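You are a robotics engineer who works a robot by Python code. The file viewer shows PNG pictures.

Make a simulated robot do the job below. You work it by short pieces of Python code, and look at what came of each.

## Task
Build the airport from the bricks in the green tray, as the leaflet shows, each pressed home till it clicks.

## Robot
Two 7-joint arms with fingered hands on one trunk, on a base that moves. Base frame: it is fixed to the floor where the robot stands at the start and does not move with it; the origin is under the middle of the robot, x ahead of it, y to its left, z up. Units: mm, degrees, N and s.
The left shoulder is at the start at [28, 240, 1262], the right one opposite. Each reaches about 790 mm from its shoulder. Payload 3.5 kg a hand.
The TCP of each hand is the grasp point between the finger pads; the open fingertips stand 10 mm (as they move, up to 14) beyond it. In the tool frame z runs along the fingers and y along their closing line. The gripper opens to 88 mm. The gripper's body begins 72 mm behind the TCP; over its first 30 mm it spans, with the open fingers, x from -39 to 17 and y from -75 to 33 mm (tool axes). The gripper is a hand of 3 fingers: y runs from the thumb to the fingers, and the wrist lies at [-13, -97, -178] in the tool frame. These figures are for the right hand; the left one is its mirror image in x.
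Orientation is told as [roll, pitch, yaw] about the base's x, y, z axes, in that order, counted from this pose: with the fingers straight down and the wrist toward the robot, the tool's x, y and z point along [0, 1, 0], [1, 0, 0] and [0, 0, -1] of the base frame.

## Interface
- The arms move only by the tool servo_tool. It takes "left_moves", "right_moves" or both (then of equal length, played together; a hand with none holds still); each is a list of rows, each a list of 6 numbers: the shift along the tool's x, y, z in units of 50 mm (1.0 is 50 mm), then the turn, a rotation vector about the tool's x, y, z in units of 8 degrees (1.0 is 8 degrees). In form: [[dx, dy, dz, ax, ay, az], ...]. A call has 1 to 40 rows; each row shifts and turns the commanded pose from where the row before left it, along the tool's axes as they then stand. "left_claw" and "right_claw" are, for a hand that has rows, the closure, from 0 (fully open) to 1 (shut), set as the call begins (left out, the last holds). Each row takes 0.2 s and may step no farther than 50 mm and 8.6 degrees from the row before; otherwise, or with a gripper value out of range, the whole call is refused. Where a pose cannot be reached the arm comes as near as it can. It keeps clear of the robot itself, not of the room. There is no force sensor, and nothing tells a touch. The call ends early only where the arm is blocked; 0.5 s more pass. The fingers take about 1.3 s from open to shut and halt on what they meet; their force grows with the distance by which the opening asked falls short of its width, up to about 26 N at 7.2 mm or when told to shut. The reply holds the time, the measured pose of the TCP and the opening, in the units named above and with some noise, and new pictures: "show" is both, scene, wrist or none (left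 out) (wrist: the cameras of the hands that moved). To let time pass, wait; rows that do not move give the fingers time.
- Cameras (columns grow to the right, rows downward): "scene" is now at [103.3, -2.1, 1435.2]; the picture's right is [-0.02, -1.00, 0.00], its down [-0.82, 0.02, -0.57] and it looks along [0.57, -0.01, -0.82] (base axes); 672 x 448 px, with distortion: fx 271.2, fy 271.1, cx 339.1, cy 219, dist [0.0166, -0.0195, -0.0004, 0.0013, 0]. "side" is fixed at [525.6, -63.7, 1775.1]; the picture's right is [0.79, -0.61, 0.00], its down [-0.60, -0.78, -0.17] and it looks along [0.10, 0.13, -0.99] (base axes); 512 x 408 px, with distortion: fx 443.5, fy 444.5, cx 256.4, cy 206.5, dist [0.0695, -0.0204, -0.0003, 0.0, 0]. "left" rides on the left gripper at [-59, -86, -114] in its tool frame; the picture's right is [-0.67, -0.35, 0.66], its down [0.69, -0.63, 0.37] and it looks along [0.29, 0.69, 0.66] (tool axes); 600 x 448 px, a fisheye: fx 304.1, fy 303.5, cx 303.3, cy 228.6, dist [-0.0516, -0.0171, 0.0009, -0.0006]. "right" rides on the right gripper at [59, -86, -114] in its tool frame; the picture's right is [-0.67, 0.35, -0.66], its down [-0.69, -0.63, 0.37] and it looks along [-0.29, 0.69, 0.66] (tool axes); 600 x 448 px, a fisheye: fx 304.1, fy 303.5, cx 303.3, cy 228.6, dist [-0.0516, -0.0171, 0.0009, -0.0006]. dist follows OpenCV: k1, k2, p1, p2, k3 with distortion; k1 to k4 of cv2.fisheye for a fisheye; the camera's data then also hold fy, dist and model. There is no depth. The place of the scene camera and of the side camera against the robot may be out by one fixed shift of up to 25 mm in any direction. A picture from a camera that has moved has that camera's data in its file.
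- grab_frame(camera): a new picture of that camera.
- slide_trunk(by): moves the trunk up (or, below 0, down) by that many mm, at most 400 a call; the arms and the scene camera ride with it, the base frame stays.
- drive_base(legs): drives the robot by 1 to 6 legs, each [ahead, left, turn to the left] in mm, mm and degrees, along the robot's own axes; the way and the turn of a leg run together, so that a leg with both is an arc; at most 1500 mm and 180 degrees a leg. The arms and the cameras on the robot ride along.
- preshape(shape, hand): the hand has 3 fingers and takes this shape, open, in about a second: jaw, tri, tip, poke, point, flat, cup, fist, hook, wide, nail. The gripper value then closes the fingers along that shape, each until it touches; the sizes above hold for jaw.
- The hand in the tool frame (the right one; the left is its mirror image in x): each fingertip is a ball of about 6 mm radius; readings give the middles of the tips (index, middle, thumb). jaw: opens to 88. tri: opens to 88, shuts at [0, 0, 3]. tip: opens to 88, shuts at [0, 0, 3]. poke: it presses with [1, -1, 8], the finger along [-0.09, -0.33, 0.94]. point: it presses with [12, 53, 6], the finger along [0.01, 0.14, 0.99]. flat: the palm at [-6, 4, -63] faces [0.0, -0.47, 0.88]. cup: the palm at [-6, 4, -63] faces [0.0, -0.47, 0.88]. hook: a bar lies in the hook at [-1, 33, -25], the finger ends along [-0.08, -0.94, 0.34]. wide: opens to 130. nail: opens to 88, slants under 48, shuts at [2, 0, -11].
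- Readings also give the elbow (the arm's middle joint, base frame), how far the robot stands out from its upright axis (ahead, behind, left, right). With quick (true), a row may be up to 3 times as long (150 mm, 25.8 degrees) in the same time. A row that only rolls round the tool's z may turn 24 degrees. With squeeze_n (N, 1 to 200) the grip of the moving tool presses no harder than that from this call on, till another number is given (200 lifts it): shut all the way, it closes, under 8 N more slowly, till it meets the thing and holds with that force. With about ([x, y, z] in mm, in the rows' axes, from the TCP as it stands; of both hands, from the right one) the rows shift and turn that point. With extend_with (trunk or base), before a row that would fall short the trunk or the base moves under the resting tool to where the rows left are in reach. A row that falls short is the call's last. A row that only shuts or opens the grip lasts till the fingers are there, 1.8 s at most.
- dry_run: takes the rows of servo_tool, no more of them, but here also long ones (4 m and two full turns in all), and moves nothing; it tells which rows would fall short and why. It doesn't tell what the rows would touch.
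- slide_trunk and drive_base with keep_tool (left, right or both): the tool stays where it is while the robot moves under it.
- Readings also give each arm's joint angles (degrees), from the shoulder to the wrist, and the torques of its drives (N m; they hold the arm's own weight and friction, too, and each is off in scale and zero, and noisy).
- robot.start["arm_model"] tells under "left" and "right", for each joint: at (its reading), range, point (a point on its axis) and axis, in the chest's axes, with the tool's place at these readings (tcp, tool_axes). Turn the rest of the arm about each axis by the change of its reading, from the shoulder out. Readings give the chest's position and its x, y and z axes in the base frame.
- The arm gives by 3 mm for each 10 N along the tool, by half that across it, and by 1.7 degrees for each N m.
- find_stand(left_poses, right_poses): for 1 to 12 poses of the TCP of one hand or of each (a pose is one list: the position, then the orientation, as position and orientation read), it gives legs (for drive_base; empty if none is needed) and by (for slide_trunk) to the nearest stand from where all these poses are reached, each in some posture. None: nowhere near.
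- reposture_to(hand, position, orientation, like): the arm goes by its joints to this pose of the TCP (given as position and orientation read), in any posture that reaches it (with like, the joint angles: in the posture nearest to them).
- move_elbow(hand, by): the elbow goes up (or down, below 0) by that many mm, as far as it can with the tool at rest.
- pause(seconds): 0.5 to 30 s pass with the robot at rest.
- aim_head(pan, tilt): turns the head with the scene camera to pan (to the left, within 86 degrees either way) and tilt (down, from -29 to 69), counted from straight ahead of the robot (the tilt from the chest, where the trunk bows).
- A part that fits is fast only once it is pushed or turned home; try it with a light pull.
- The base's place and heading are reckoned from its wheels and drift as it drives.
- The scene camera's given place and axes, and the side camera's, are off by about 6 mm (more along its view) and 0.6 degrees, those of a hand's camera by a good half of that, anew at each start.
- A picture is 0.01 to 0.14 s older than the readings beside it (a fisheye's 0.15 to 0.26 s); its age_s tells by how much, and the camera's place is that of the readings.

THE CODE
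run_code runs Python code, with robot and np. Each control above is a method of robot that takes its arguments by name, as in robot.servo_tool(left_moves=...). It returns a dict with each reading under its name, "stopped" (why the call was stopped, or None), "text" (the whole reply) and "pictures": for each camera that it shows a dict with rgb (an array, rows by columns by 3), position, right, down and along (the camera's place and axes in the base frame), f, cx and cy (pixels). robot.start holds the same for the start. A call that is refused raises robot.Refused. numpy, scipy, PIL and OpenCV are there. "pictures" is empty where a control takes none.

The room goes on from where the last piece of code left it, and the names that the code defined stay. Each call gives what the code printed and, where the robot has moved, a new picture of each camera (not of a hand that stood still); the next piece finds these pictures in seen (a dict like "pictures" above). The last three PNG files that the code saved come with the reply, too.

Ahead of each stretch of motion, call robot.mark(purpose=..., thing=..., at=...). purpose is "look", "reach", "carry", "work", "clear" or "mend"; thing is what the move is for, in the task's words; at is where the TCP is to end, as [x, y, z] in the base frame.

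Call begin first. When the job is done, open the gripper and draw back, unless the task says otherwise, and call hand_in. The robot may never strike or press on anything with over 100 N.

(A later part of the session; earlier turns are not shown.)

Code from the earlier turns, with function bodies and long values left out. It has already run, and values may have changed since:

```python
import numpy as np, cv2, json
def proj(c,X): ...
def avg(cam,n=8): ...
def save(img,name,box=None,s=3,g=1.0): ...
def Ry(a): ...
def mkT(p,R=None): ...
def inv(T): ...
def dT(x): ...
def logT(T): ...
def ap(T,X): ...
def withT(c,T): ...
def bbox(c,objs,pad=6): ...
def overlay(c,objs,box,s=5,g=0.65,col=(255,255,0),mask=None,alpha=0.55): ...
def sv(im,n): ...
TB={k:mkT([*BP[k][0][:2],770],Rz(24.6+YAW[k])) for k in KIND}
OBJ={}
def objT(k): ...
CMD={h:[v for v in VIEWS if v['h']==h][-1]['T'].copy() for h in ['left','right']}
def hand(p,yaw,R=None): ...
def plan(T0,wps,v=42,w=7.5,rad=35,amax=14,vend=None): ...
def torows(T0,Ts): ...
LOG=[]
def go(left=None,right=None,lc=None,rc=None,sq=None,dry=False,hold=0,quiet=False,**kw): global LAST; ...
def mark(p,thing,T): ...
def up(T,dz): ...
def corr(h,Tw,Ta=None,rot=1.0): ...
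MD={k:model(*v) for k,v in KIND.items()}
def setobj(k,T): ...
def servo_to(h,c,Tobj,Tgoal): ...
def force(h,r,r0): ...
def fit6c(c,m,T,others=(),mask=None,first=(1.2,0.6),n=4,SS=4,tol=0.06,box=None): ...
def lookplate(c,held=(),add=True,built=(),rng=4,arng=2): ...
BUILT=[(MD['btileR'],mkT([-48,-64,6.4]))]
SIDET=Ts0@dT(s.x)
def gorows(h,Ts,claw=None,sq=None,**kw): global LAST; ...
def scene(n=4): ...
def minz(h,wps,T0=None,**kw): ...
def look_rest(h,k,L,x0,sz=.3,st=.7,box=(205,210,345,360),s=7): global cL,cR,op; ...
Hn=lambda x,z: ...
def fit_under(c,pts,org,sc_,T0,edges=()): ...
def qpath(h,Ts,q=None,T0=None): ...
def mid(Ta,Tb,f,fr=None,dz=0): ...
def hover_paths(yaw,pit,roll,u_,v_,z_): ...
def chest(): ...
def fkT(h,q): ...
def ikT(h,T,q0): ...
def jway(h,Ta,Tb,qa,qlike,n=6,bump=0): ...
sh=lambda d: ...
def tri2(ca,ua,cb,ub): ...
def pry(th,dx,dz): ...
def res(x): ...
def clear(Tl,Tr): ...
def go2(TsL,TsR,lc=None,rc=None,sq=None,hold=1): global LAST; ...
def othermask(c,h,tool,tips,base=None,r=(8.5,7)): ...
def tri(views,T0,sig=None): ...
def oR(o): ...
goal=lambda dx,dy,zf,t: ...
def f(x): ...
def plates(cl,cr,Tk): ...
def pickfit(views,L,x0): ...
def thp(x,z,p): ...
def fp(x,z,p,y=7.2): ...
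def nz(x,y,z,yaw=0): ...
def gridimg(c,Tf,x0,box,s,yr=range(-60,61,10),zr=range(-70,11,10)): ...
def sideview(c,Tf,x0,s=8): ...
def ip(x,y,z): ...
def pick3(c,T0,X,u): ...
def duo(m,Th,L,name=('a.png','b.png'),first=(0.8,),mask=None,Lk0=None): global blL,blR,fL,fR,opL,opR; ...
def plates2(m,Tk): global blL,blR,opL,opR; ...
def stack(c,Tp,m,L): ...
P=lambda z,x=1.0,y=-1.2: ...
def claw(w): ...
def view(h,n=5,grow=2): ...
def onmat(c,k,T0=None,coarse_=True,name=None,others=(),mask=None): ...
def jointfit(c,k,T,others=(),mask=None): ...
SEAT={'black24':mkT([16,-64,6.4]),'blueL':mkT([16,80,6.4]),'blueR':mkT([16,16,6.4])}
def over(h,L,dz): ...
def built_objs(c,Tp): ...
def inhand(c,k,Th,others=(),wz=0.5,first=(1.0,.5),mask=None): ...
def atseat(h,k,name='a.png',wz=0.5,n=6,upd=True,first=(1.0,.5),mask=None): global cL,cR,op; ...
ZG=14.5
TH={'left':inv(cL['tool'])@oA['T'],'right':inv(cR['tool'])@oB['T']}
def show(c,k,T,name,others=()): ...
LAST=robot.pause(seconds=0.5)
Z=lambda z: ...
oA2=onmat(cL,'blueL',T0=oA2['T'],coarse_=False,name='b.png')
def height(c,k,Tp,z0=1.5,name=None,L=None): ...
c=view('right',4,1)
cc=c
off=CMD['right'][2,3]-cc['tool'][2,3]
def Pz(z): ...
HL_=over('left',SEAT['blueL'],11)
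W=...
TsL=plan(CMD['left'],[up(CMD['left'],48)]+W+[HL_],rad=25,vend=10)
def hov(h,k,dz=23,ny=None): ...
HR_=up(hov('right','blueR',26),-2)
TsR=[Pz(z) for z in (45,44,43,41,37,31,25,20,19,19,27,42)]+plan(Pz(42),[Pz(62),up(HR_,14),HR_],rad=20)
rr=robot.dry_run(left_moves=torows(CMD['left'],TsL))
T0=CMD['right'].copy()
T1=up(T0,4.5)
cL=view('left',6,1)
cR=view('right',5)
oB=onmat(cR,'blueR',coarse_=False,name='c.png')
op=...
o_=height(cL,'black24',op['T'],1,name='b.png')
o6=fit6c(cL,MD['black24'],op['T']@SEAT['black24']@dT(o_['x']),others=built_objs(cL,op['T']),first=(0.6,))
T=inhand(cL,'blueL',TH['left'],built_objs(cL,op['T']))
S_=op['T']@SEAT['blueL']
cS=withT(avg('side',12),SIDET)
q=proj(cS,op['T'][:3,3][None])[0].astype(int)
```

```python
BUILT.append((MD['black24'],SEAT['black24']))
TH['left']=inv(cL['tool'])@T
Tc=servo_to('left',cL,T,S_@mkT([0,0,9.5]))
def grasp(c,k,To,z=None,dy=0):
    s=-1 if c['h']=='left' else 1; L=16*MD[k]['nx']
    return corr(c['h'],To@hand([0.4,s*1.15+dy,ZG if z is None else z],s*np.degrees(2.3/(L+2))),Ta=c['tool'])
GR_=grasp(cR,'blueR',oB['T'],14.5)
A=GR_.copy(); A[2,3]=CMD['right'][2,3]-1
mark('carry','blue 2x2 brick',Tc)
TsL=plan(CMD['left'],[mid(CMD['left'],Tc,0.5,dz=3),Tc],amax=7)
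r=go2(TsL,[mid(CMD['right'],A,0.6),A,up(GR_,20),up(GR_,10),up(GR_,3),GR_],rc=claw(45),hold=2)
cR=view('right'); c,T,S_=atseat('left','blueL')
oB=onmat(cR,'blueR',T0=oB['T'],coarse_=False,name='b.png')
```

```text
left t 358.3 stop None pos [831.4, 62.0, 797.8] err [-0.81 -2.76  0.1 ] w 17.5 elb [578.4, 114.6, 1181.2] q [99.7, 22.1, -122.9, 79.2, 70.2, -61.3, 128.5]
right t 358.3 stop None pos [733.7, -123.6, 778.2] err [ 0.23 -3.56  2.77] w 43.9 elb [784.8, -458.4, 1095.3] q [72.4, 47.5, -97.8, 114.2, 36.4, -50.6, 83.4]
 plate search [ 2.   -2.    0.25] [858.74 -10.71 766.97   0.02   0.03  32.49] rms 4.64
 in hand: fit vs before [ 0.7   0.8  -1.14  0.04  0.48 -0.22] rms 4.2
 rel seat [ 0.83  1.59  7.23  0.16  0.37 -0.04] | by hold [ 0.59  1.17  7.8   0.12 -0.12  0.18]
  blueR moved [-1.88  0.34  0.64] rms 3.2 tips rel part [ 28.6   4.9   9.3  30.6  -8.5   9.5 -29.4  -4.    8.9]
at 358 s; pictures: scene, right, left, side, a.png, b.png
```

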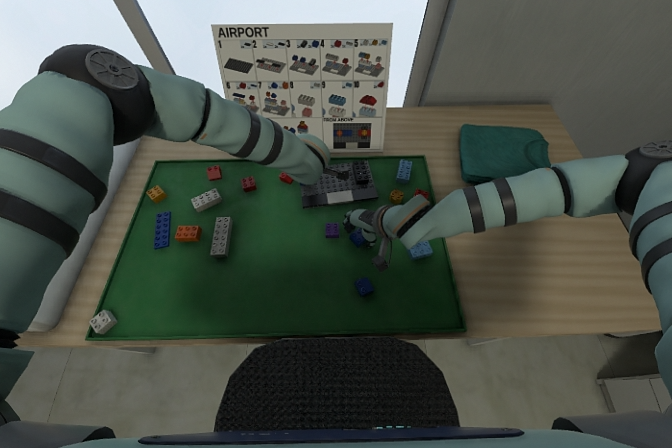

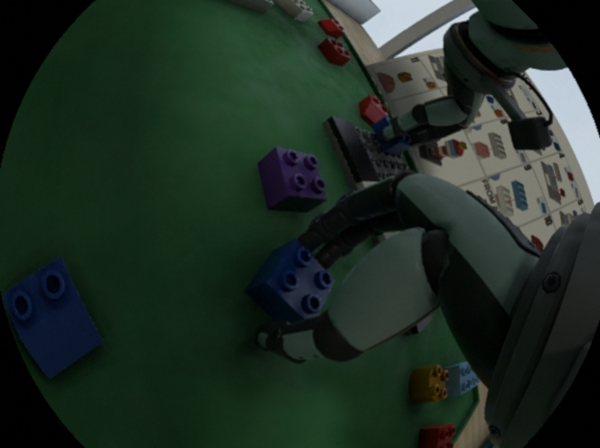

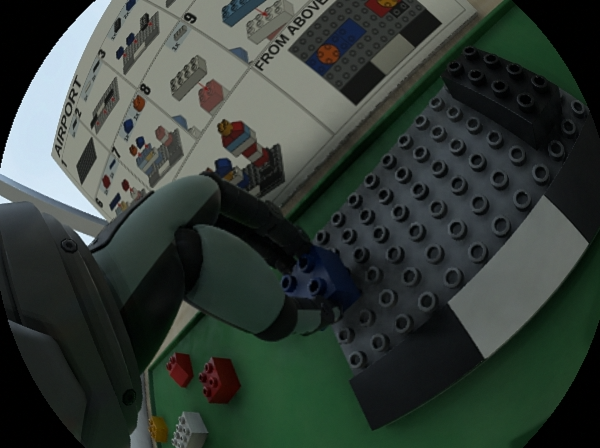

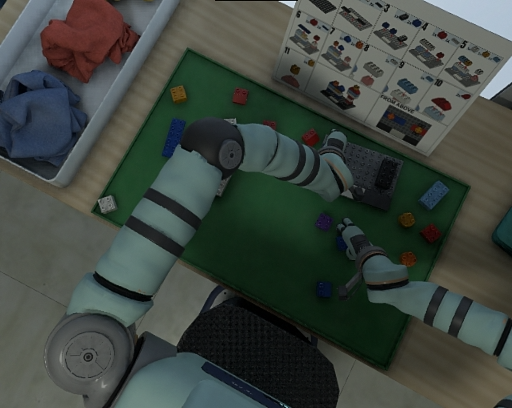

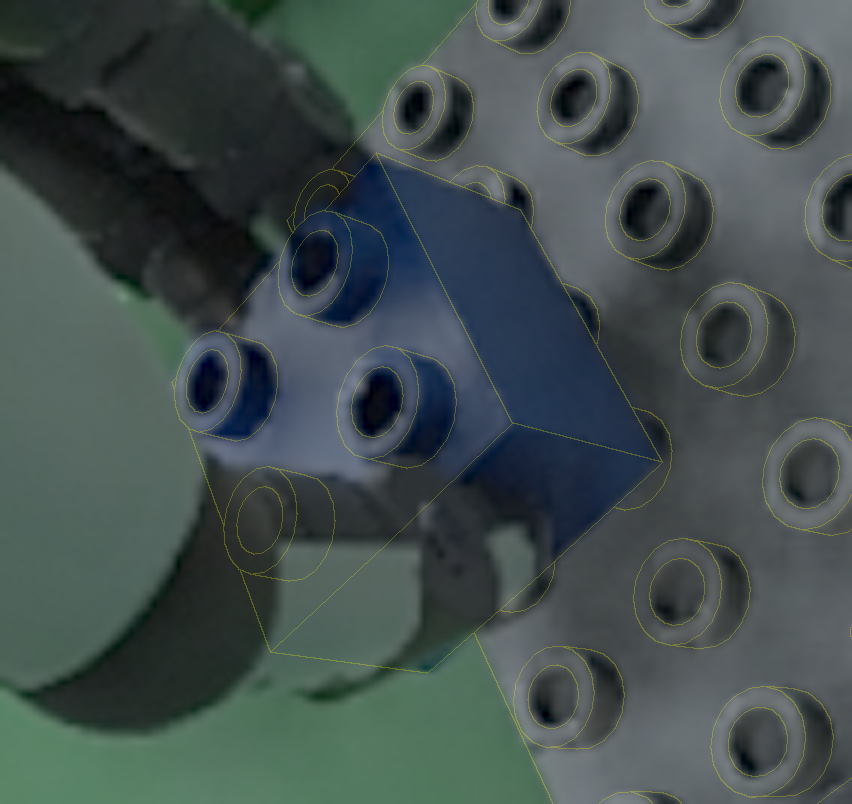

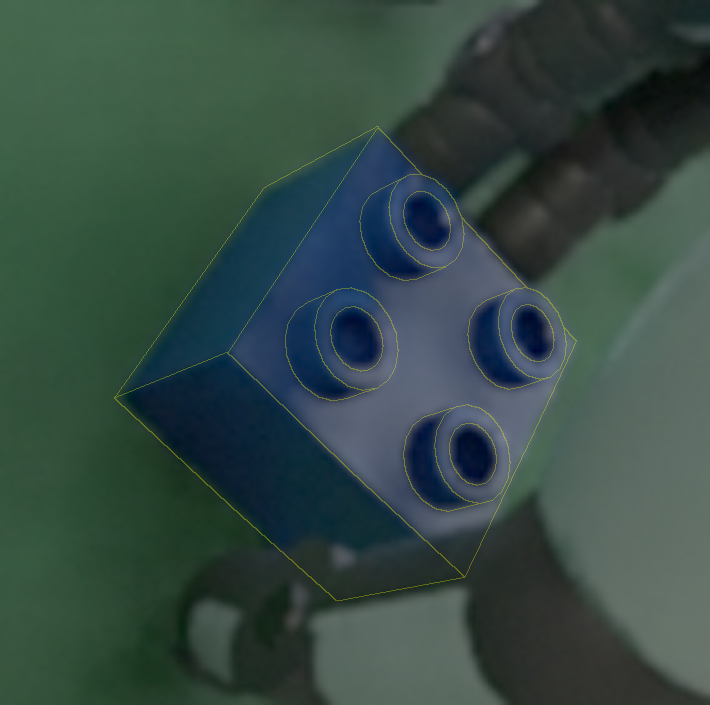

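```python
for k,m in MD.items(): print(k,m['kind'],m['nx'],m['ny'],m['h'], OBJ.get(k), TB.get(k))
print({k:logT(v) for k,v in SEAT.items()})
```

```text
yel22 brick 2 2 19.2 [639.8  395.74 -20.59] [[  0.92   0.4    0.   640.26]
 [ -0.4    0.92   0.   393.55]
 [  0.     0.     1.   766.45]
 [  0.     0.     0.     1.  ]]
slopeA slope 2 2 19.2 None [[  0.63   0.78   0.   755.35]
 [ -0.78   0.63   0.   303.21]
 [  0.     0.     1.   766.06]
 [  0.     0.     0.     1.  ]]
blueplate plate 2 6 6.4 [567.39 317.8  -51.99] [[  0.61   0.79   0.   568.13]
 [ -0.79   0.61   0.   315.38]
 [  0.     0.     1.   766.45]
 [  0.     0.     0.     1.  ]]
w24 brick 2 4 19.2 [676.56 267.66  56.23] [[  0.55  -0.83   0.   675.98]
 [  0.83   0.55   0.   267.34]
 [  0.     0.     1.   770.  ]
 [  0.     0.     0.     1.  ]]
redA brick 2 2 19.2 [760.46 197.72  43.  ] [[  0.67  -0.74   0.   759.41]
 [  0.74   0.67   0.   198.26]
 [  0.     0.     1.   770.  ]
 [  0.     0.     0.     1.  ]]
slopeB slope 2 2 19.2 [825.5  117.98   1.05] [[  1.    -0.06   0.   823.19]
 [  0.06   1.     0.   117.95]
 [  0.     0.     1.   770.  ]
 [  0.     0.     0.     1.  ]]
or23 brick 2 3 19.2 [582.55 248.59  25.01] [[  0.89  -0.45   0.   582.8 ]
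 [  0.45   0.89   0.   248.37]
 [  0.     0.     1.   766.45]
 [  0.     0.     0.     1.  ]]
wtile tile 2 4 6.4 [699.36 168.57  15.3 ] [[  0.97  -0.25   0.   697.32]
 [  0.25   0.97   0.   169.9 ]
 [  0.     0.     1.   770.  ]
 [  0.     0.     0.     1.  ]]
w26 brick 2 6 19.2 [606.28 171.83 -62.38] [[  0.43   0.9    0.   606.  ]
 [ -0.9    0.43   0.   173.41]
 [  0.     0.     1.   770.  ]
 [  0.     0.     0.     1.  ]]
btileL tile 2 4 6.4 [421.86 262.84  42.96] [[  0.93  -0.37   0.   437.35]
 [  0.37   0.93   0.   260.17]
 [  0.     0.     1.   766.45]
 [  0.     0.     0.     1.  ]]
w22 brick 2 2 19.2 [353.6  278.66 -17.07] [[  0.97   0.23   0.   356.84]
 [ -0.23   0.97   0.   279.21]
 [  0.     0.     1.   766.45]
 [  0.     0.     0.     1.  ]]
blueL brick 2 2 19.2 [389.96 218.04 -32.39] [[  0.85   0.52   0.   391.58]
 [ -0.52   0.85   0.   219.24]
 [  0.     0.     1.   766.45]
 [  0.     0.     0.     1.  ]]
purple brick 2 2 19.2 [724.54 -57.28  24.6 ] [[  0.91  -0.42   0.   720.92]
 [  0.42   0.91   0.   -54.52]
 [  0.     0.     1.   770.  ]
 [  0.     0.     0.     1.  ]]
blueR brick 2 2 19.2 [ 732.16 -121.37   65.01] [[   0.49   -0.87    0.    728.72]
 [   0.87    0.49    0.   -117.64]
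 [   0.      0.      1.    770.  ]
 [   0.      0.      0.      1.  ]]
btileR tile 2 4 6.4 [ 797.08 -182.23  101.44] [[  -0.29   -0.96    0.    789.97]
 [   0.96   -0.29    0.   -170.58]
 [   0.      0.      1.    770.  ]
 [   0.      0.      0.      1.  ]]
bslope slope 2 2 19.2 [ 628.78 -172.83   48.61] [[   0.61   -0.79    0.    627.48]
 [   0.79    0.61    0.   -169.86]
 [   0.      0.      1.    770.  ]
 [   0.      0.      0.      1.  ]]
black24 brick 4 2 19.2 [ 663.45 -239.49   78.73] [[   0.21   -0.98    0.    659.61]
 [   0.98    0.21    0.   -235.  ]
 [   0.      0.      1.    770.  ]
 [   0.      0.      0.      1.  ]]
lb23 brick 2 3 19.2 [ 758.24 -258.72   38.32] [[   0.72   -0.69    0.    755.11]
 [   0.69    0.72    0.   -254.32]
 [   0.      0.      1.    770.  ]
 [   0.      0.      0.      1.  ]]
redB brick 2 2 19.2 [ 900.22 -222.78    0.66] [[   1.     -0.03    0.    894.7 ]
 [   0.03    1.      0.   -220.06]
 [   0.      0.      1.    770.  ]
 [   0.      0.      0.      1.  ]]
lb24 brick 2 4 19.2 None [[  -0.15   -0.99    0.    962.91]
 [   0.99   -0.15    0.   -160.43]
 [   0.      0.      1.    766.06]
 [   0.      0.      0.      1.  ]]
yround round 2 2 19.2 [ 876.81 -166.31  -13.12] [[   1.     -0.08    0.    871.29]
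 [   0.08    1.      0.   -163.92]
 [   0.      0.      1.    770.  ]
 [   0.      0.      0.      1.  ]]
oround round 2 2 19.2 [ 821.33 -235.97   -4.46] [[   0.87   -0.49    0.    816.51]
 [   0.49    0.87    0.   -233.08]
 [   0.      0.      1.    770.  ]
 [   0.      0.      0.      1.  ]]
{'black24': array([ 16. , -64. ,   6.4,   0. ,   0. ,   0. ]), 'blueL': array([16. , 80. ,  6.4,  0. ,  0. ,  0. ]), 'blueR': array([16. , 16. ,  6.4,  0. ,  0. ,  0. ])}
at 358 s; pictures: none, as the robot has not moved
```

```python
P=objT('plate')
for h,C,r in LOG[-26:]:
    print(h,round(r['time_s'],1),'cmd',logT(inv(P)@C@inv(hand([0,0,0],0))).round(1),'act',ap(inv(P),np.array(r[h+'_position'])).round(1),'w',r[h+'_width'],r['stopped'])
print(logT(TH['left']), logT(inv(S_)@T))
```

```text
left 316.3 cmd [-271.3  441.2   20.3    0.3   -0.2  -64.7] act [-271.6  438.9   20.1] w 46.3 None
right 316.3 cmd [-287.5  -90.4   16.3   -0.2    0.2   46.3] act [-288.9  -90.7   18.9] w 79.5 None
left 318.2 cmd [-271.3  441.2   20.3    0.3   -0.2  -64.7] act [-271.8  438.6   20.4] w 22.3 None
right 318.2 cmd [-287.5  -90.4   16.3   -0.2    0.2   46.3] act [-288.9  -91.    18.7] w 54.5 None
left 322.8 cmd [ 27.8 150.8  75.   -0.    0.  -33.6] act [ 24.3 149.9  75.2] w 26.9 None
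right 322.8 cmd [ 12.3 -78.4  34.9  -0.   -0.3 -11.4] act [ 11.4 -78.4  39.2] w 57.8 None
left 326.9 cmd [-270.5  440.2   15.3    0.3   -0.2  -64.7] act [-273.4  439.4   15. ] w 47.1 None
right 326.9 cmd [-287.5  -90.4   11.8   -0.2    0.2   46.3] act [-291.4  -91.2   14.6] w 80.9 None
left 328.8 cmd [-269.6  438.7   15.3    0.5    0.1  -66.5] act [-272.5  437.5   13.6] w 23.7 None
right 328.8 cmd [-286.2  -91.2   11.8   -0.2    0.    46.2] act [-288.4  -91.7   16.2] w 55.4 None
left 330.5 cmd [-269.6  438.7   35.3    0.5    0.1  -66.5] act [-271.9  437.7   34.1] w 21.7 None
right 330.5 cmd [-286.2  -91.2   31.8   -0.2    0.    46.2] act [-287.3  -91.1   36.4] w 54.3 None
right 331.6 cmd [-282.7  -89.2    8.8   -0.1   -0.2   45. ] act [-285.5  -89.9   10.8] w 74.7 None
right 332.9 cmd [-282.7  -89.2    8.8   -0.1   -0.2   45. ] act [-283.8  -90.3   13.3] w 53.2 None
right 334.4 cmd [-282.7  -89.2   28.8   -0.1   -0.2   45. ] act [-284.7  -90.3   30.1] w 50.8 None
left 337.7 cmd [-277.4  439.    14.3    0.1    0.3  -76.6] act [-279.1  437.4   13.4] w 44.0 None
right 337.7 cmd [ 13.6 -77.7  27.6   0.2  -0.3 -11.6] act [ 11.3 -78.4  31.4] w 50.6 None
left 339.2 cmd [-278.4  438.7   15.3    0.1    0.3  -76.6] act [-281.4  438.4   15.6] w 19.9 None
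right 339.2 cmd [ 14.6 -76.9  19.3   0.6  -0.2 -11.1] act [ 12.4 -77.8  23.7] w 51.7 None
right 348.4 cmd [ 14.6 -76.9  10.3   0.6  -0.2 -11.1] act [ 13.1 -78.4  18.5] w 51.3 None
right 349.0 cmd [ 14.6 -76.9  14.8   0.6  -0.2 -11.1] act [ 13.5 -78.5  20. ] w 51.3 None
right 350.8 cmd [ 14.7 -74.3  49.5   0.    0.   -8. ] act [ 13.4 -75.2  51.6] w 73.4 None
left 356.5 cmd [31.6 62.7 33.2 -0.6 -1.  -7.6] act [28.4 62.5 33.5] w 17.6 None
right 356.5 cmd [-165.6  -26.4   38.5    0.     0.    36.4] act [-167.3  -26.5   43.4] w 6.3 None
left 358.3 cmd [18.9 75.8 31.6  6.1 -2.7  0.4] act [16.8 73.9 31.7] w 17.5 None
right 358.3 cmd [-163.5  -27.2    9.4   -0.2   -0.    36. ] act [-165.2  -30.3   12.1] w 43.9 None
[  2.9   -0.59  17.47 124.85 126.17   9.85] [ 0.83  1.59  7.23  0.16  0.37 -0.04]
at 358 s; pictures: none, as the robot has not moved
```

```python
Tt=S_@dT([0.55,1.3,7.7,0.16,0.37,-0.04]); TH['left']=inv(cL['tool'])@Tt
A1=servo_to('left',cL,Tt,S_@mkT([0,0,6.0])); A2=servo_to('left',cL,Tt,S_@mkT([0,0,2.0]))
GR=grasp(cR,'blueR',oB['T'])
print('right shift',logT(inv(oB['T'])@GR@inv(CMD['right'])@oB['T']), GR[:3,3]-CMD['right'][:3,3])
r0=LAST
mark('carry','blue 2x2 brick',A2)
r1=go(left=[A1,A2],right=[GR],v=3,amax=3,rad=0.5,hold=1)
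A3=up(A2,27)
mark('clear','blue 2x2 brick',A3)
r2=go2([A2]*3+plan(A2,[A3]),[GR],lc=claw(40),rc=claw(14),sq=10,hold=2)
print(force('left',r1,r0), r2['right_fingertips'])
c=view('left',6,1); cL=c
op=lookplate(c,[(MD['blueL'],S_@mkT([0,0,3]))],built=BUILT,add=False)
o=height(c,'blueL',op['T'],3,'a.png')
```

```text
right shift [-0.5   2.66  2.32 -0.07  0.12  0.45] [-2.65  0.71  2.32]
left n 4 t 359.2 stop None pos [832.3, 61.5, 792.2] err [-0.02 -1.86  0.18] [-0.15  0.1   0.16] w 17.6 tips [[-5.1, 16.2, 4.0], [9.6, 17.1, 4.4], [-0.5, -16.9, 3.6]] elb [577.3, 113.9, 1177.2] q [99.4, 21.0, -124.1, 78.3, 69.2, -60.0, 129.9] tq [12.83, 5.54, 1.95, -0.91, 0.0, 0.06, -0.07] chest z 1166.3
right n 4 t 359.2 stop None pos [731.0, -122.3, 780.5] err [ 0.18 -2.97  2.75] [0.34 0.2  0.23] w 43.9 tips [[4.8, 28.1, 2.9], [-8.7, 29.3, 2.7], [-0.6, -30.4, 3.2]] elb [789.0, -453.7, 1097.3] q [72.5, 47.3, -97.9, 114.5, 36.7, -50.7, 83.2] tq [11.35, 2.31, 1.9, 1.57, -0.13, -0.03, -0.05] chest z 1166.3
left t 361.7 stop None pos [830.8, 62.0, 819.5] err [-1.52 -1.36  0.48] w 39.1 elb [576.0, 117.7, 1195.8] q [102.7, 23.7, -123.1, 82.5, 71.4, -61.6, 129.4]
right t 361.7 stop None pos [731.0, -121.2, 781.0] err [ 0.18 -1.87  3.25] w 20.6 elb [784.1, -458.0, 1096.5] q [72.6, 47.4, -97.8, 114.7, 36.7, -50.7, 83.2]
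[ 1.56 -0.87  2.63] [[4.9, 16.2, 2.7], [-10.0, 16.2, 2.8], [0.5, -18.2, 1.9]]
 plate search [ 1.5  -1.    0.25] [858.33  -9.76 766.     0.01   0.    32.5 ] rms 4.6
 on seat [ 0.05 -0.06  3.13  3.64  2.85  0.4 ] rms 5.16
at 362 s; pictures: scene, right, left, side, a.png
```

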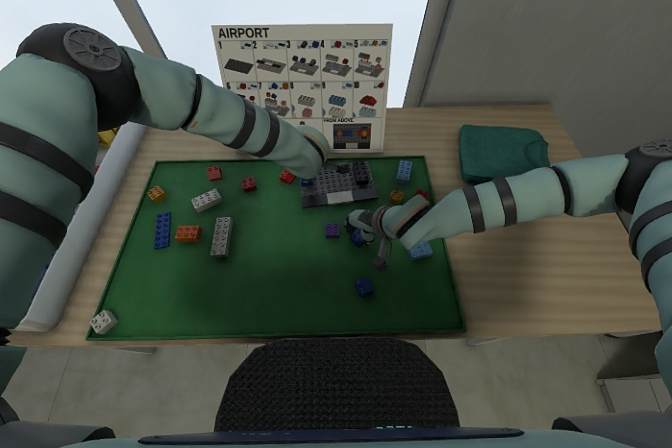

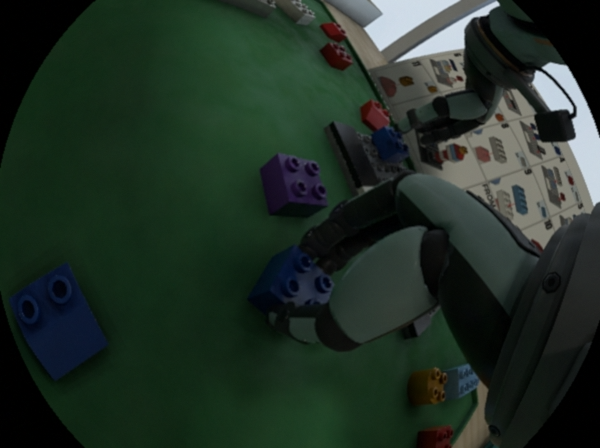

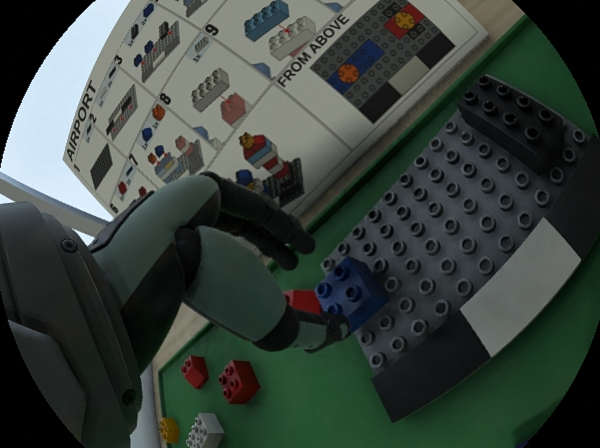

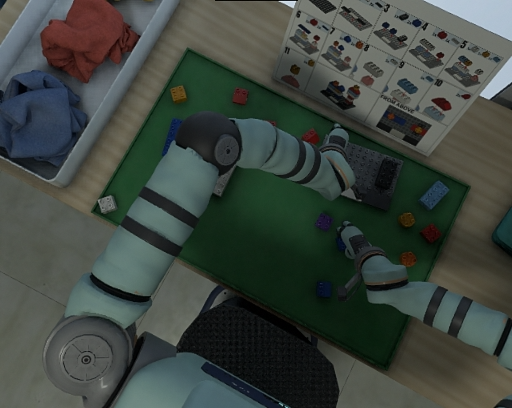

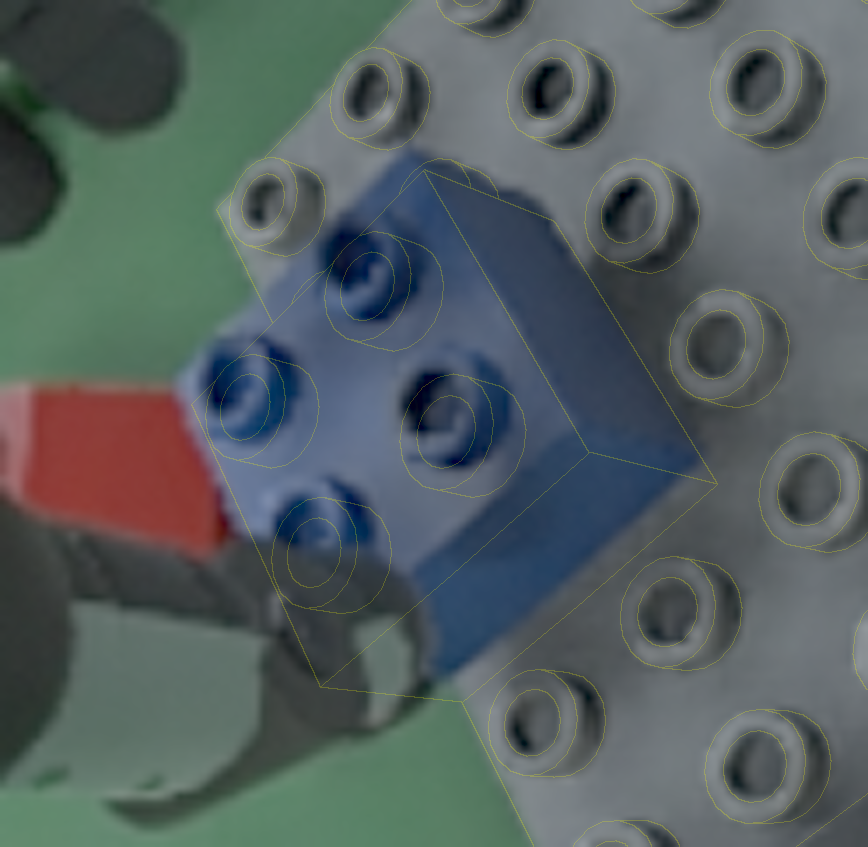

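```python
S_=op['T']@SEAT['blueL']
o6=fit6c(c,MD['blueL'],S_@dT(o['x']),others=built_objs(c,op['T']),first=(1.0,.5)); print(logT(inv(S_)@o6['T']),o6['rms'])
show(c,'blueL',o6['T'],'a.png',built_objs(c,op['T']))
o2=height(c,'black24',op['T'],1.4,'b.png')
Pp=op['T']
def prs(h,c,Tp,L,z,yaw=0,xy=(0,0)):
    return corr(h,Tp@mkT(L[:3,3])@hand([xy[0],xy[1],z],yaw),Ta=c['tool'])
B1=prs('left',c,Pp,SEAT['blueL'],38,-2,(0,-1)); B2=prs('left',c,Pp,SEAT['blueL'],20,-2,(0,-1))
K1=prs('left',c,Pp,SEAT['black24'],44,-20,(0,4)); K2=prs('left',c,Pp,SEAT['black24'],15,-20,(0,4))
go(left=[B1,B2,up(B1,8),K1,K2],dry=True)
for n_,(h,C,r) in enumerate(LOG[-50:]):
    if h=='right': print(n_,round(r['time_s'],1),'cmd',logT(inv(P)@C@inv(hand([0,0,0],0))).round(1),'act',ap(inv(P),np.array(r[h+'_position'])).round(1),'w',r[h+'_width'],r['right_fingertips'])
```

```text
[ 1.45 -0.78  2.59  1.07 -0.02  0.62] 4.261973085275517
 on seat [ 0.   -0.03  1.33  5.43  0.27 -0.11] rms 4.59
every row is in reach
left fingertips at the last pose, as now bent (base frame): [[930.0, -51.0, 784.0], [927.0, -37.0, 785.0], [877.0, -57.0, 785.0]]
19 315.2 cmd [-287.8  -89.4   41.     0.     0.    46.3] act [-288.7  -90.6   41.9] w 79.5 [[6.0, 46.0, 2.8], [-10.4, 46.0, 3.3], [0.2, -47.4, 1.7]]
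21 316.3 cmd [-287.5  -90.4   16.3   -0.2    0.2   46.3] act [-288.9  -90.7   18.9] w 79.5 [[6.0, 46.0, 2.8], [-10.4, 46.0, 3.3], [0.2, -47.4, 1.7]]
23 318.2 cmd [-287.5  -90.4   16.3   -0.2    0.2   46.3] act [-288.9  -91.    18.7] w 54.5 [[5.3, 33.3, 2.9], [-10.4, 34.2, 2.8], [0.1, -33.4, 3.3]]
25 322.8 cmd [ 12.3 -78.4  34.9  -0.   -0.3 -11.4] act [ 11.4 -78.4  39.2] w 57.8 [[5.3, 35.5, 3.2], [-9.4, 34.4, 3.0], [0.0, -35.9, 1.8]]
27 326.9 cmd [-287.5  -90.4   11.8   -0.2    0.2   46.3] act [-291.4  -91.2   14.6] w 80.9 [[4.4, 46.3, 2.8], [-9.2, 46.1, 3.3], [-0.1, -46.8, 2.3]]
29 328.8 cmd [-286.2  -91.2   11.8   -0.2    0.    46.2] act [-288.4  -91.7   16.2] w 55.4 [[5.5, 35.4, 2.8], [-8.7, 35.3, 2.5], [0.4, -33.9, 2.4]]
31 330.5 cmd [-286.2  -91.2   31.8   -0.2    0.    46.2] act [-287.3  -91.1   36.4] w 54.3 [[5.1, 32.5, 2.6], [-8.5, 33.2, 3.1], [0.4, -33.9, 2.4]]
32 331.6 cmd [-282.7  -89.2    8.8   -0.1   -0.2   45. ] act [-285.5  -89.9   10.8] w 74.7 [[5.3, 43.1, 3.1], [-8.5, 43.1, 2.8], [0.7, -43.9, 2.5]]
33 332.9 cmd [-282.7  -89.2    8.8   -0.1   -0.2   45. ] act [-283.8  -90.3   13.3] w 53.2 [[4.8, 32.0, 3.8], [-8.7, 33.0, 3.0], [0.0, -33.8, 1.3]]
34 334.4 cmd [-282.7  -89.2   28.8   -0.1   -0.2   45. ] act [-284.7  -90.3   30.1] w 50.8 [[4.8, 30.1, 2.7], [-9.4, 30.8, 2.8], [0.0, -33.8, 1.3]]
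36 337.7 cmd [ 13.6 -77.7  27.6   0.2  -0.3 -11.6] act [ 11.3 -78.4  31.4] w 50.6 [[4.8, 30.1, 2.7], [-9.4, 30.8, 2.8], [0.0, -33.8, 1.3]]
38 339.2 cmd [ 14.6 -76.9  19.3   0.6  -0.2 -11.1] act [ 12.4 -77.8  23.7] w 51.7 [[4.6, 30.7, 3.6], [-8.8, 31.7, 3.0], [0.0, -33.8, 1.3]]
39 348.4 cmd [ 14.6 -76.9  10.3   0.6  -0.2 -11.1] act [ 13.1 -78.4  18.5] w 51.3 [[4.6, 30.7, 3.6], [-8.8, 31.7, 3.0], [-1.3, -33.5, 1.9]]
40 349.0 cmd [ 14.6 -76.9  14.8   0.6  -0.2 -11.1] act [ 13.5 -78.5  20. ] w 51.3 [[4.6, 30.7, 3.6], [-8.8, 31.7, 3.0], [-1.3, -33.5, 1.9]]
41 350.8 cmd [ 14.7 -74.3  49.5   0.    0.   -8. ] act [ 13.4 -75.2  51.6] w 73.4 [[4.9, 43.5, 2.4], [-9.5, 43.4, 3.3], [0.0, -43.4, 2.5]]
43 356.5 cmd [-165.6  -26.4   38.5    0.     0.    36.4] act [-167.3  -26.5   43.4] w 6.3 [[5.9, 9.2, 3.4], [-8.5, 8.9, 2.4], [0.0, -10.4, 2.1]]
45 358.3 cmd [-163.5  -27.2    9.4   -0.2   -0.    36. ] act [-165.2  -30.3   12.1] w 43.9 [[4.8, 28.1, 2.9], [-8.7, 29.3, 2.7], [-0.6, -30.4, 3.2]]
47 359.2 cmd [-165.4  -25.2   11.7   -0.3    0.1   36.4] act [-166.8  -27.8   14.4] w 43.9 [[4.8, 28.1, 2.9], [-8.7, 29.3, 2.7], [-0.6, -30.4, 3.2]]
49 361.7 cmd [-165.4  -25.2   11.7   -0.3    0.1   36.4] act [-166.2  -26.8   14.9] w 20.6 [[4.9, 16.2, 2.7], [-10.0, 16.2, 2.8], [0.5, -18.2, 1.9]]
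at 362 s; pictures: scene, side, a.png, b.png
```

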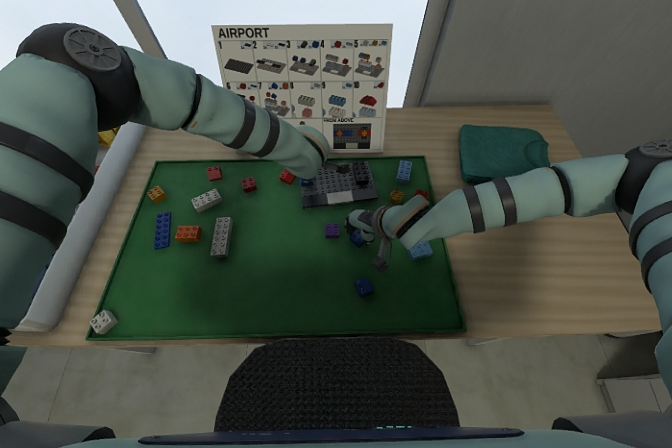

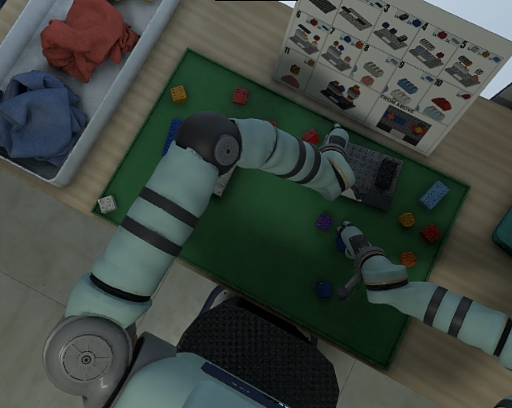

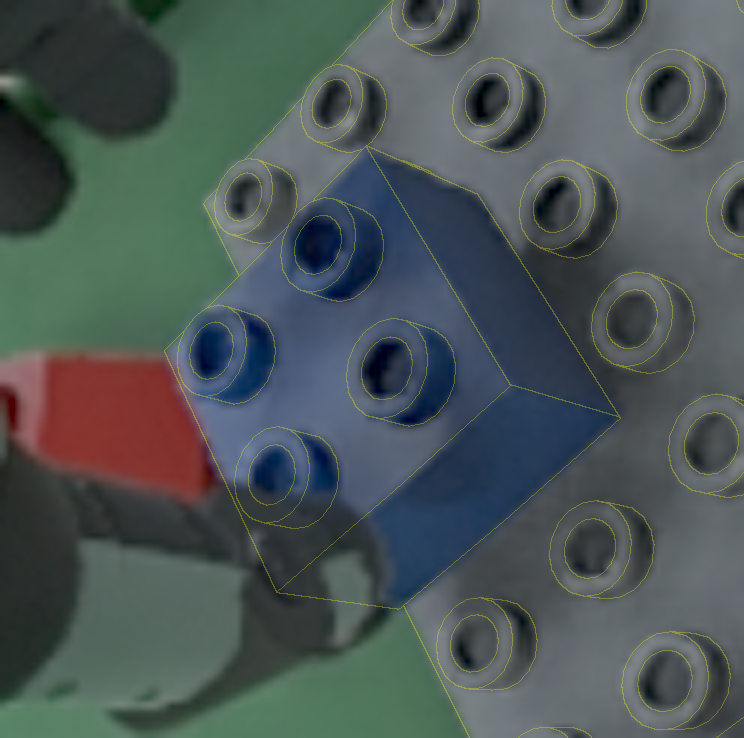

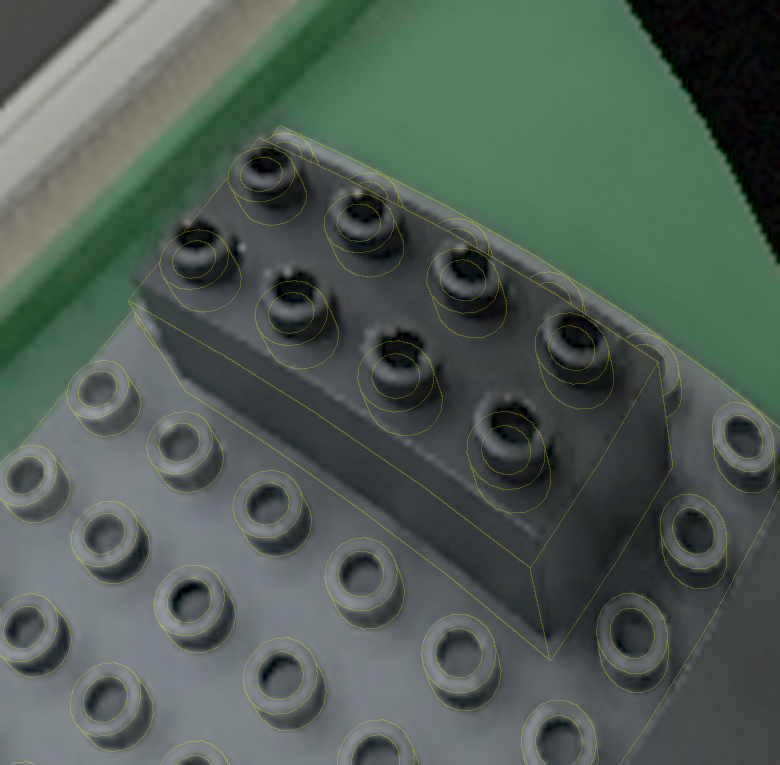

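```python
def press(h,c,Tp,L,zlo,yaw=0,xy=(0,0),zhi=42,zup=44,cl=0.92,wait=1,thing='brick',step=6,pre=()):
    """close the fingers on the way down, press on the studs, lift off"""
    B1=prs(h,c,Tp,L,zhi,yaw,xy); B2=up(B1,zlo-zhi); B3=up(B1,zup-zhi)
    Ts=plan(CMD[h],list(pre)+[B1]); Ts+= [B1]*max(0,wait+2-len(Ts))
    mark('work',thing,B2)
    r0=gorows(h,Ts+plan(B1,[B2],v=step,amax=step),claw=cl,sq=200)
    r1=gorows(h,plan(B2,[B3],v=14,amax=10)+[B3]*1)
    F=force(h,r0,r1); print(' press force',F.round(1),'TCP over seat',(ap(inv(Tp@L),np.array(r0[h+'_position']))).round(1)); return r0,r1
r0,r1=press('left',cL,Pp,SEAT['blueL'],21,-1,(0,-1.5),thing='blue 2x2 brick')
c=view('left',6,1); cL=c
op=lookplate(c,[(MD['blueL'],S_)],built=BUILT,add=False)
o=height(c,'blueL',op['T'],1,'a.png')
```

```text
left t 363.8 stop None pos [831.9, 66.9, 804.7] err [ 1.34  0.75 11.75] w 7.6 tips [[-5.5, 9.3, 2.9], [9.1, 7.4, 1.8], [-1.2, -11.0, 2.7]] tq [0.58, -2.19, -0.99, 6.64, 1.98, 2.63, -0.19]
left t 365.0 stop None pos [828.6, 65.1, 816.0] err [-1.96 -1.05  0.05] w 5.9 tips [[-5.4, 10.0, 3.8], [8.7, 10.1, 4.5], [0.0, -10.5, 2.7]] tq [14.47, 5.51, 2.88, -2.44, -0.24, -0.07, -0.05]
 press force [ 9.7  5.2 24.1] TCP over seat [ 2.9 -1.1 32.3]
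 PLATE MOVED [ 3.74  0.72 -0.26  0.11 -0.02 -1.53]
 plate search [ 4.    1.   -1.25] [859.65  -6.75 765.8    0.11   0.01  30.92] rms 3.66
 on seat [ 0.   -0.01  1.79  0.07 -4.74 -0.08] rms 4.31
at 366 s; pictures: scene, left, side, a.png
```

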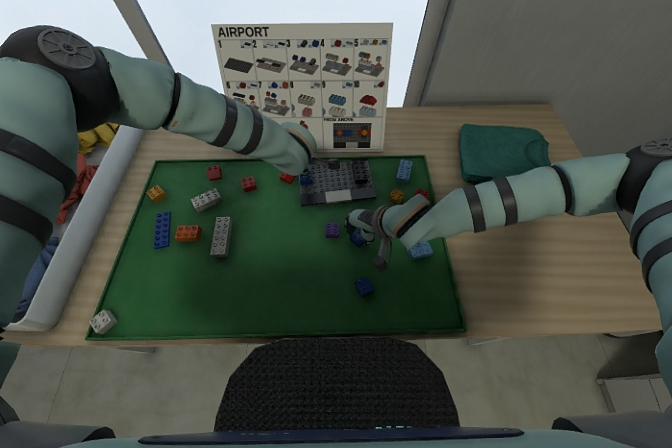

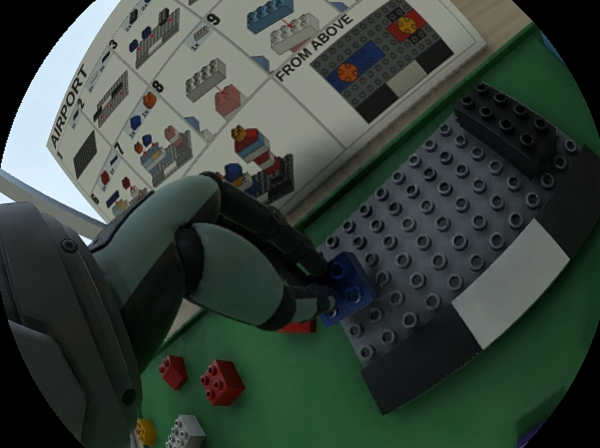

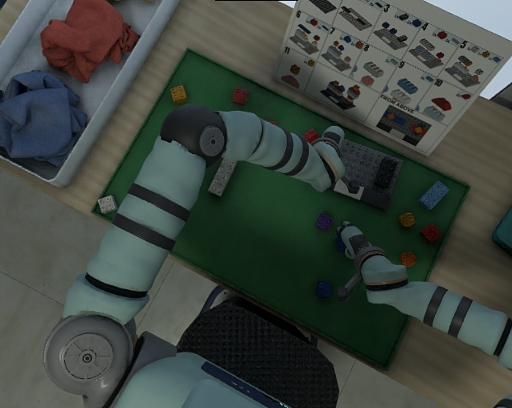

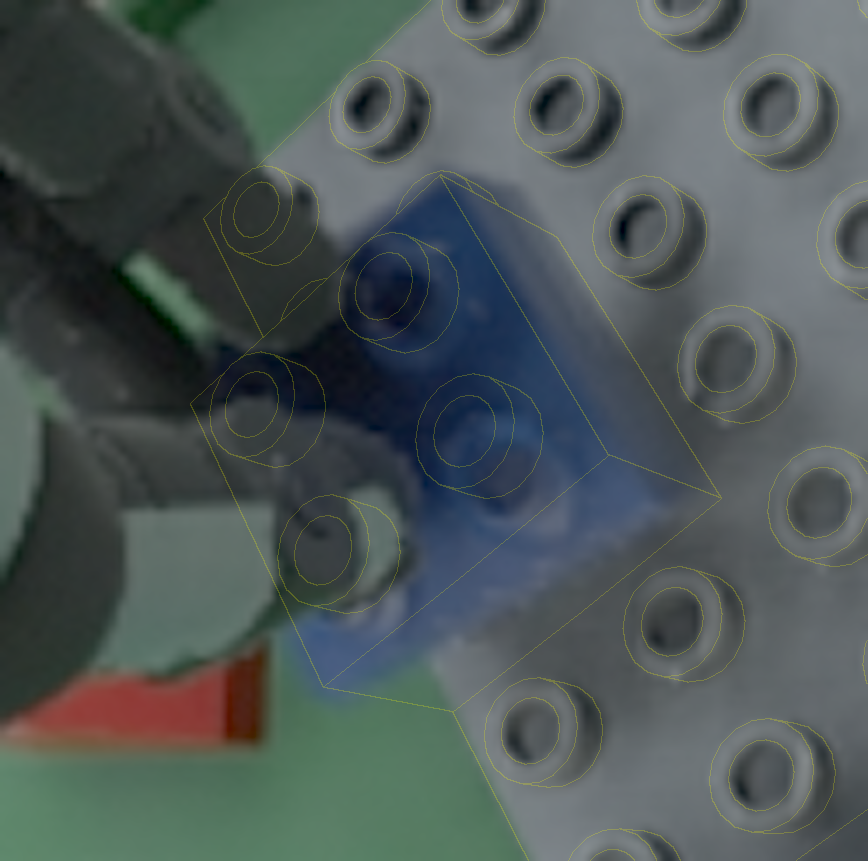

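```python
c=view('left',6,1); cL=c
b=bbox(c,[(MD['blueL'],op['T']@SEAT['blueL'])],30); save(c['rgb'],'a.png',b,7,0.55)
c2=view('right',6,1); b=bbox(c2,[(MD['blueL'],op['T']@SEAT['blueL'])],30); save(c2['rgb'],'b.png',b,9,0.55)
s_=scene(6); b=bbox(s_,[(MD['blueL'],op['T']@SEAT['blueL'])],22); save(s_['rgb'],'c.png',b,12,0.55)
```

```text
at 366 s; pictures: a.png, b.png, c.png
```

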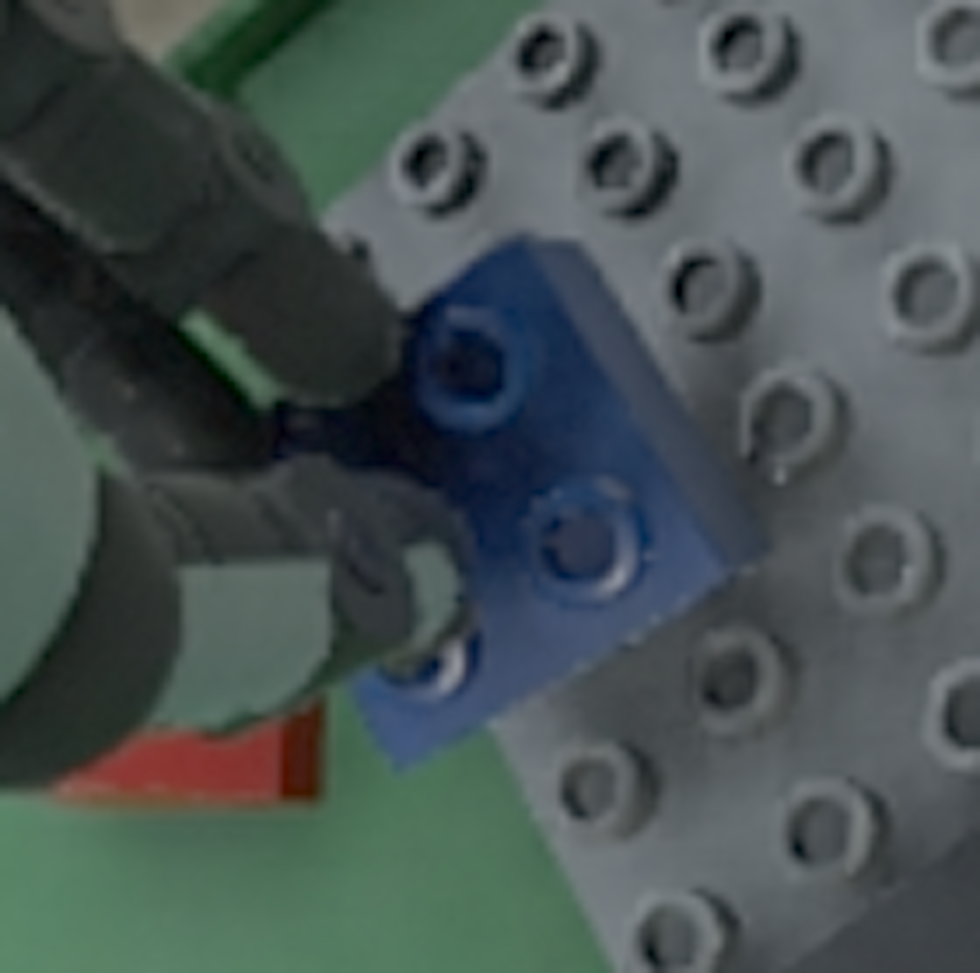

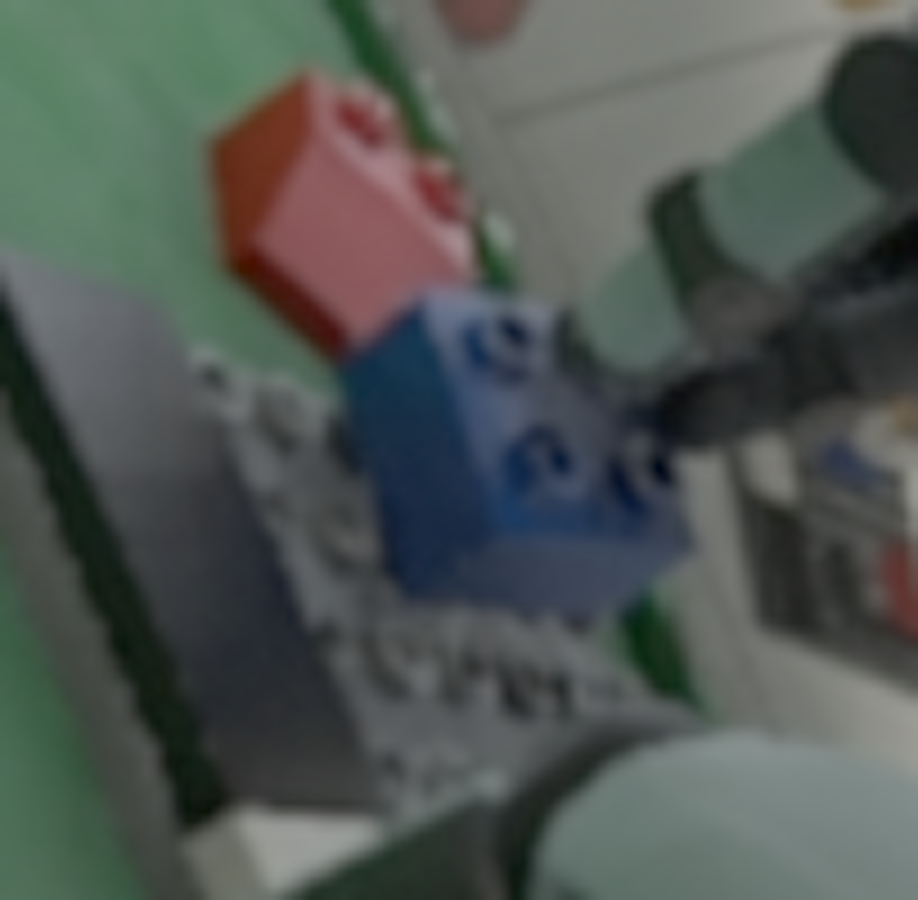

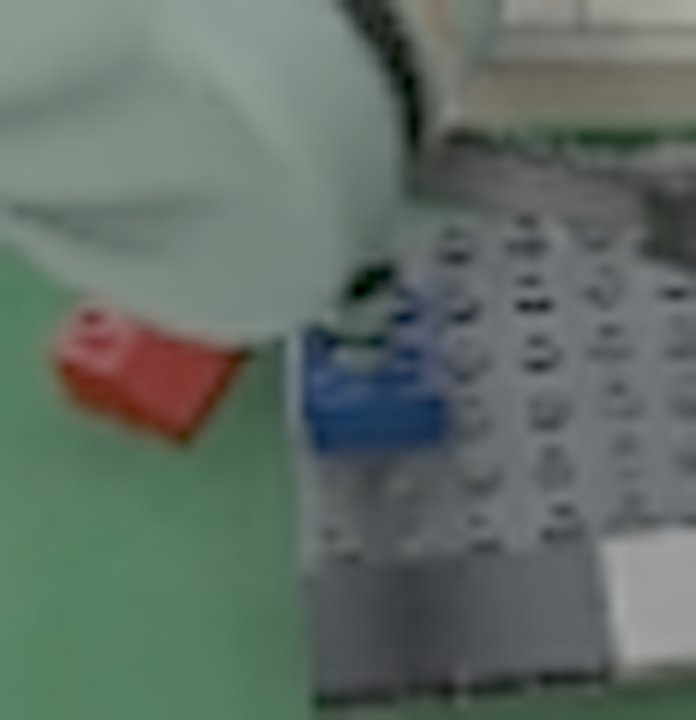

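```python
op=lookplate(c,[(MD['blueL'],op['T']@SEAT['blueL'])],built=BUILT,add=False); S_=op['T']@SEAT['blueL']
best=None
for pit in (-20,-28,-35):
    T0=S_@mkT([-14,0,3])@mkT([0,0,0],Ry(pit))@mkT([16,0,0])
    o6=fit6c(c,MD['blueL'],T0,others=built_objs(c,op['T']),first=(2.0,1.0,.5)); print(pit,logT(inv(S_)@o6['T']),o6['rms'])
    if best is None or o6['rms']<best['rms']: best=o6
Tb_=best['T']; show(c,'blueL',Tb_,'a.png',built_objs(c,op['T']))
print('tips rel brick',ap(inv(Tb_)@c['tool'],LAST['left_fingertips']).round(1))
print('bottom corners rel seat',ap(inv(S_)@Tb_,np.array([[-16,-16,0],[-16,16,0],[16,-16,0],[16,16,0.]])).round(1))
opR=lookplate(c2,[(MD['blueL'],Tb_)],built=BUILT,add=False)
show(c2,'blueL',opR['T']@inv(op['T'])@Tb_,'b.png',built_objs(c2,opR['T']))
```

```text
plate search [0. 0. 0.] [859.53  -6.76 765.79   0.09  -0.02  30.92] rms 4.33
-20 [  7.83   5.42  -2.62   4.44 -22.45  -2.01] 6.063339660010954
-28 [  7.57   2.97   5.14   5.35 -34.65  -5.88] 6.282218641591959
-35 [  8.14   2.41   6.87   0.98 -47.99 -13.74] 5.91189863711669
tips rel brick [[24.1 -7.4 23.2]
 [20.5  6.2 24. ]
 [10.5 -6.5 39.5]]
bottom corners rel seat [[ -5.4  -9.7  -6.6]
 [  1.1  21.4  -3.1]
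 [ 15.2 -16.6  16.9]
 [ 21.7  14.5  20.4]]
 PLATE MOVED [-11.49   0.52   4.4   -1.79  -1.76  -1.54]
 plate search [-5.5   1.5   2.75] [849.53 -12.2  770.46  -1.27  -2.2   29.37] rms 4.52
at 366 s; pictures: a.png, b.png
```

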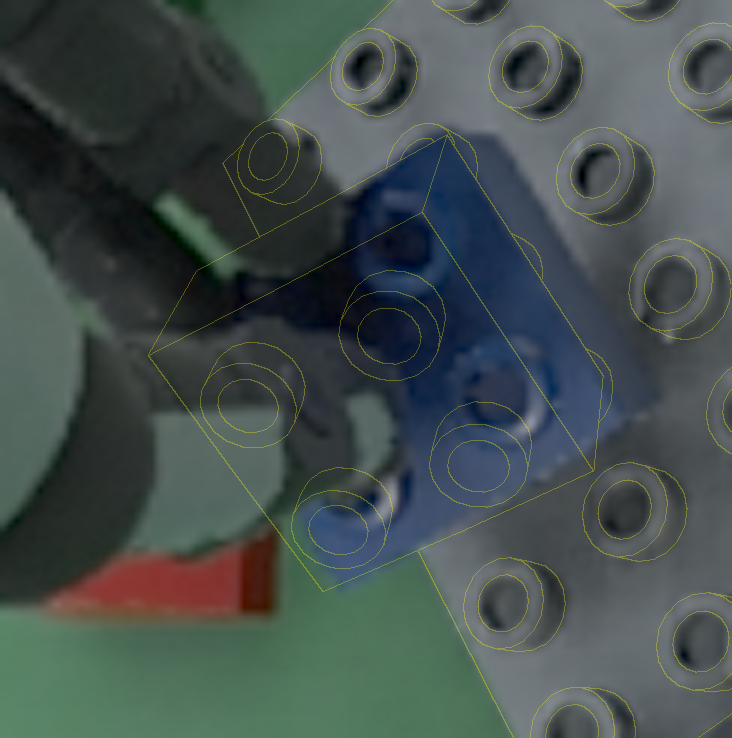

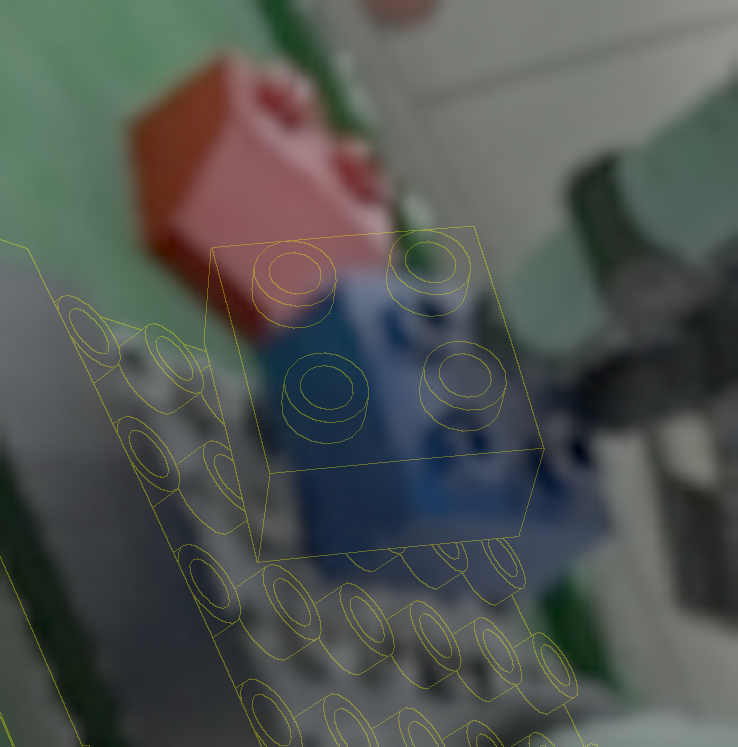

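```python
setobj('plate',op['T']); print(OBJ['plate'])
print(bbox(c,[(MD['blueL'],S_)],30), bbox(c2,[(MD['blueL'],S_)],30))
```

```text
[859.53  -6.76  30.92]
[270, 218, 410, 357] [336, 92, 439, 192]
at 366 s; pictures: none, as the robot has not moved
```

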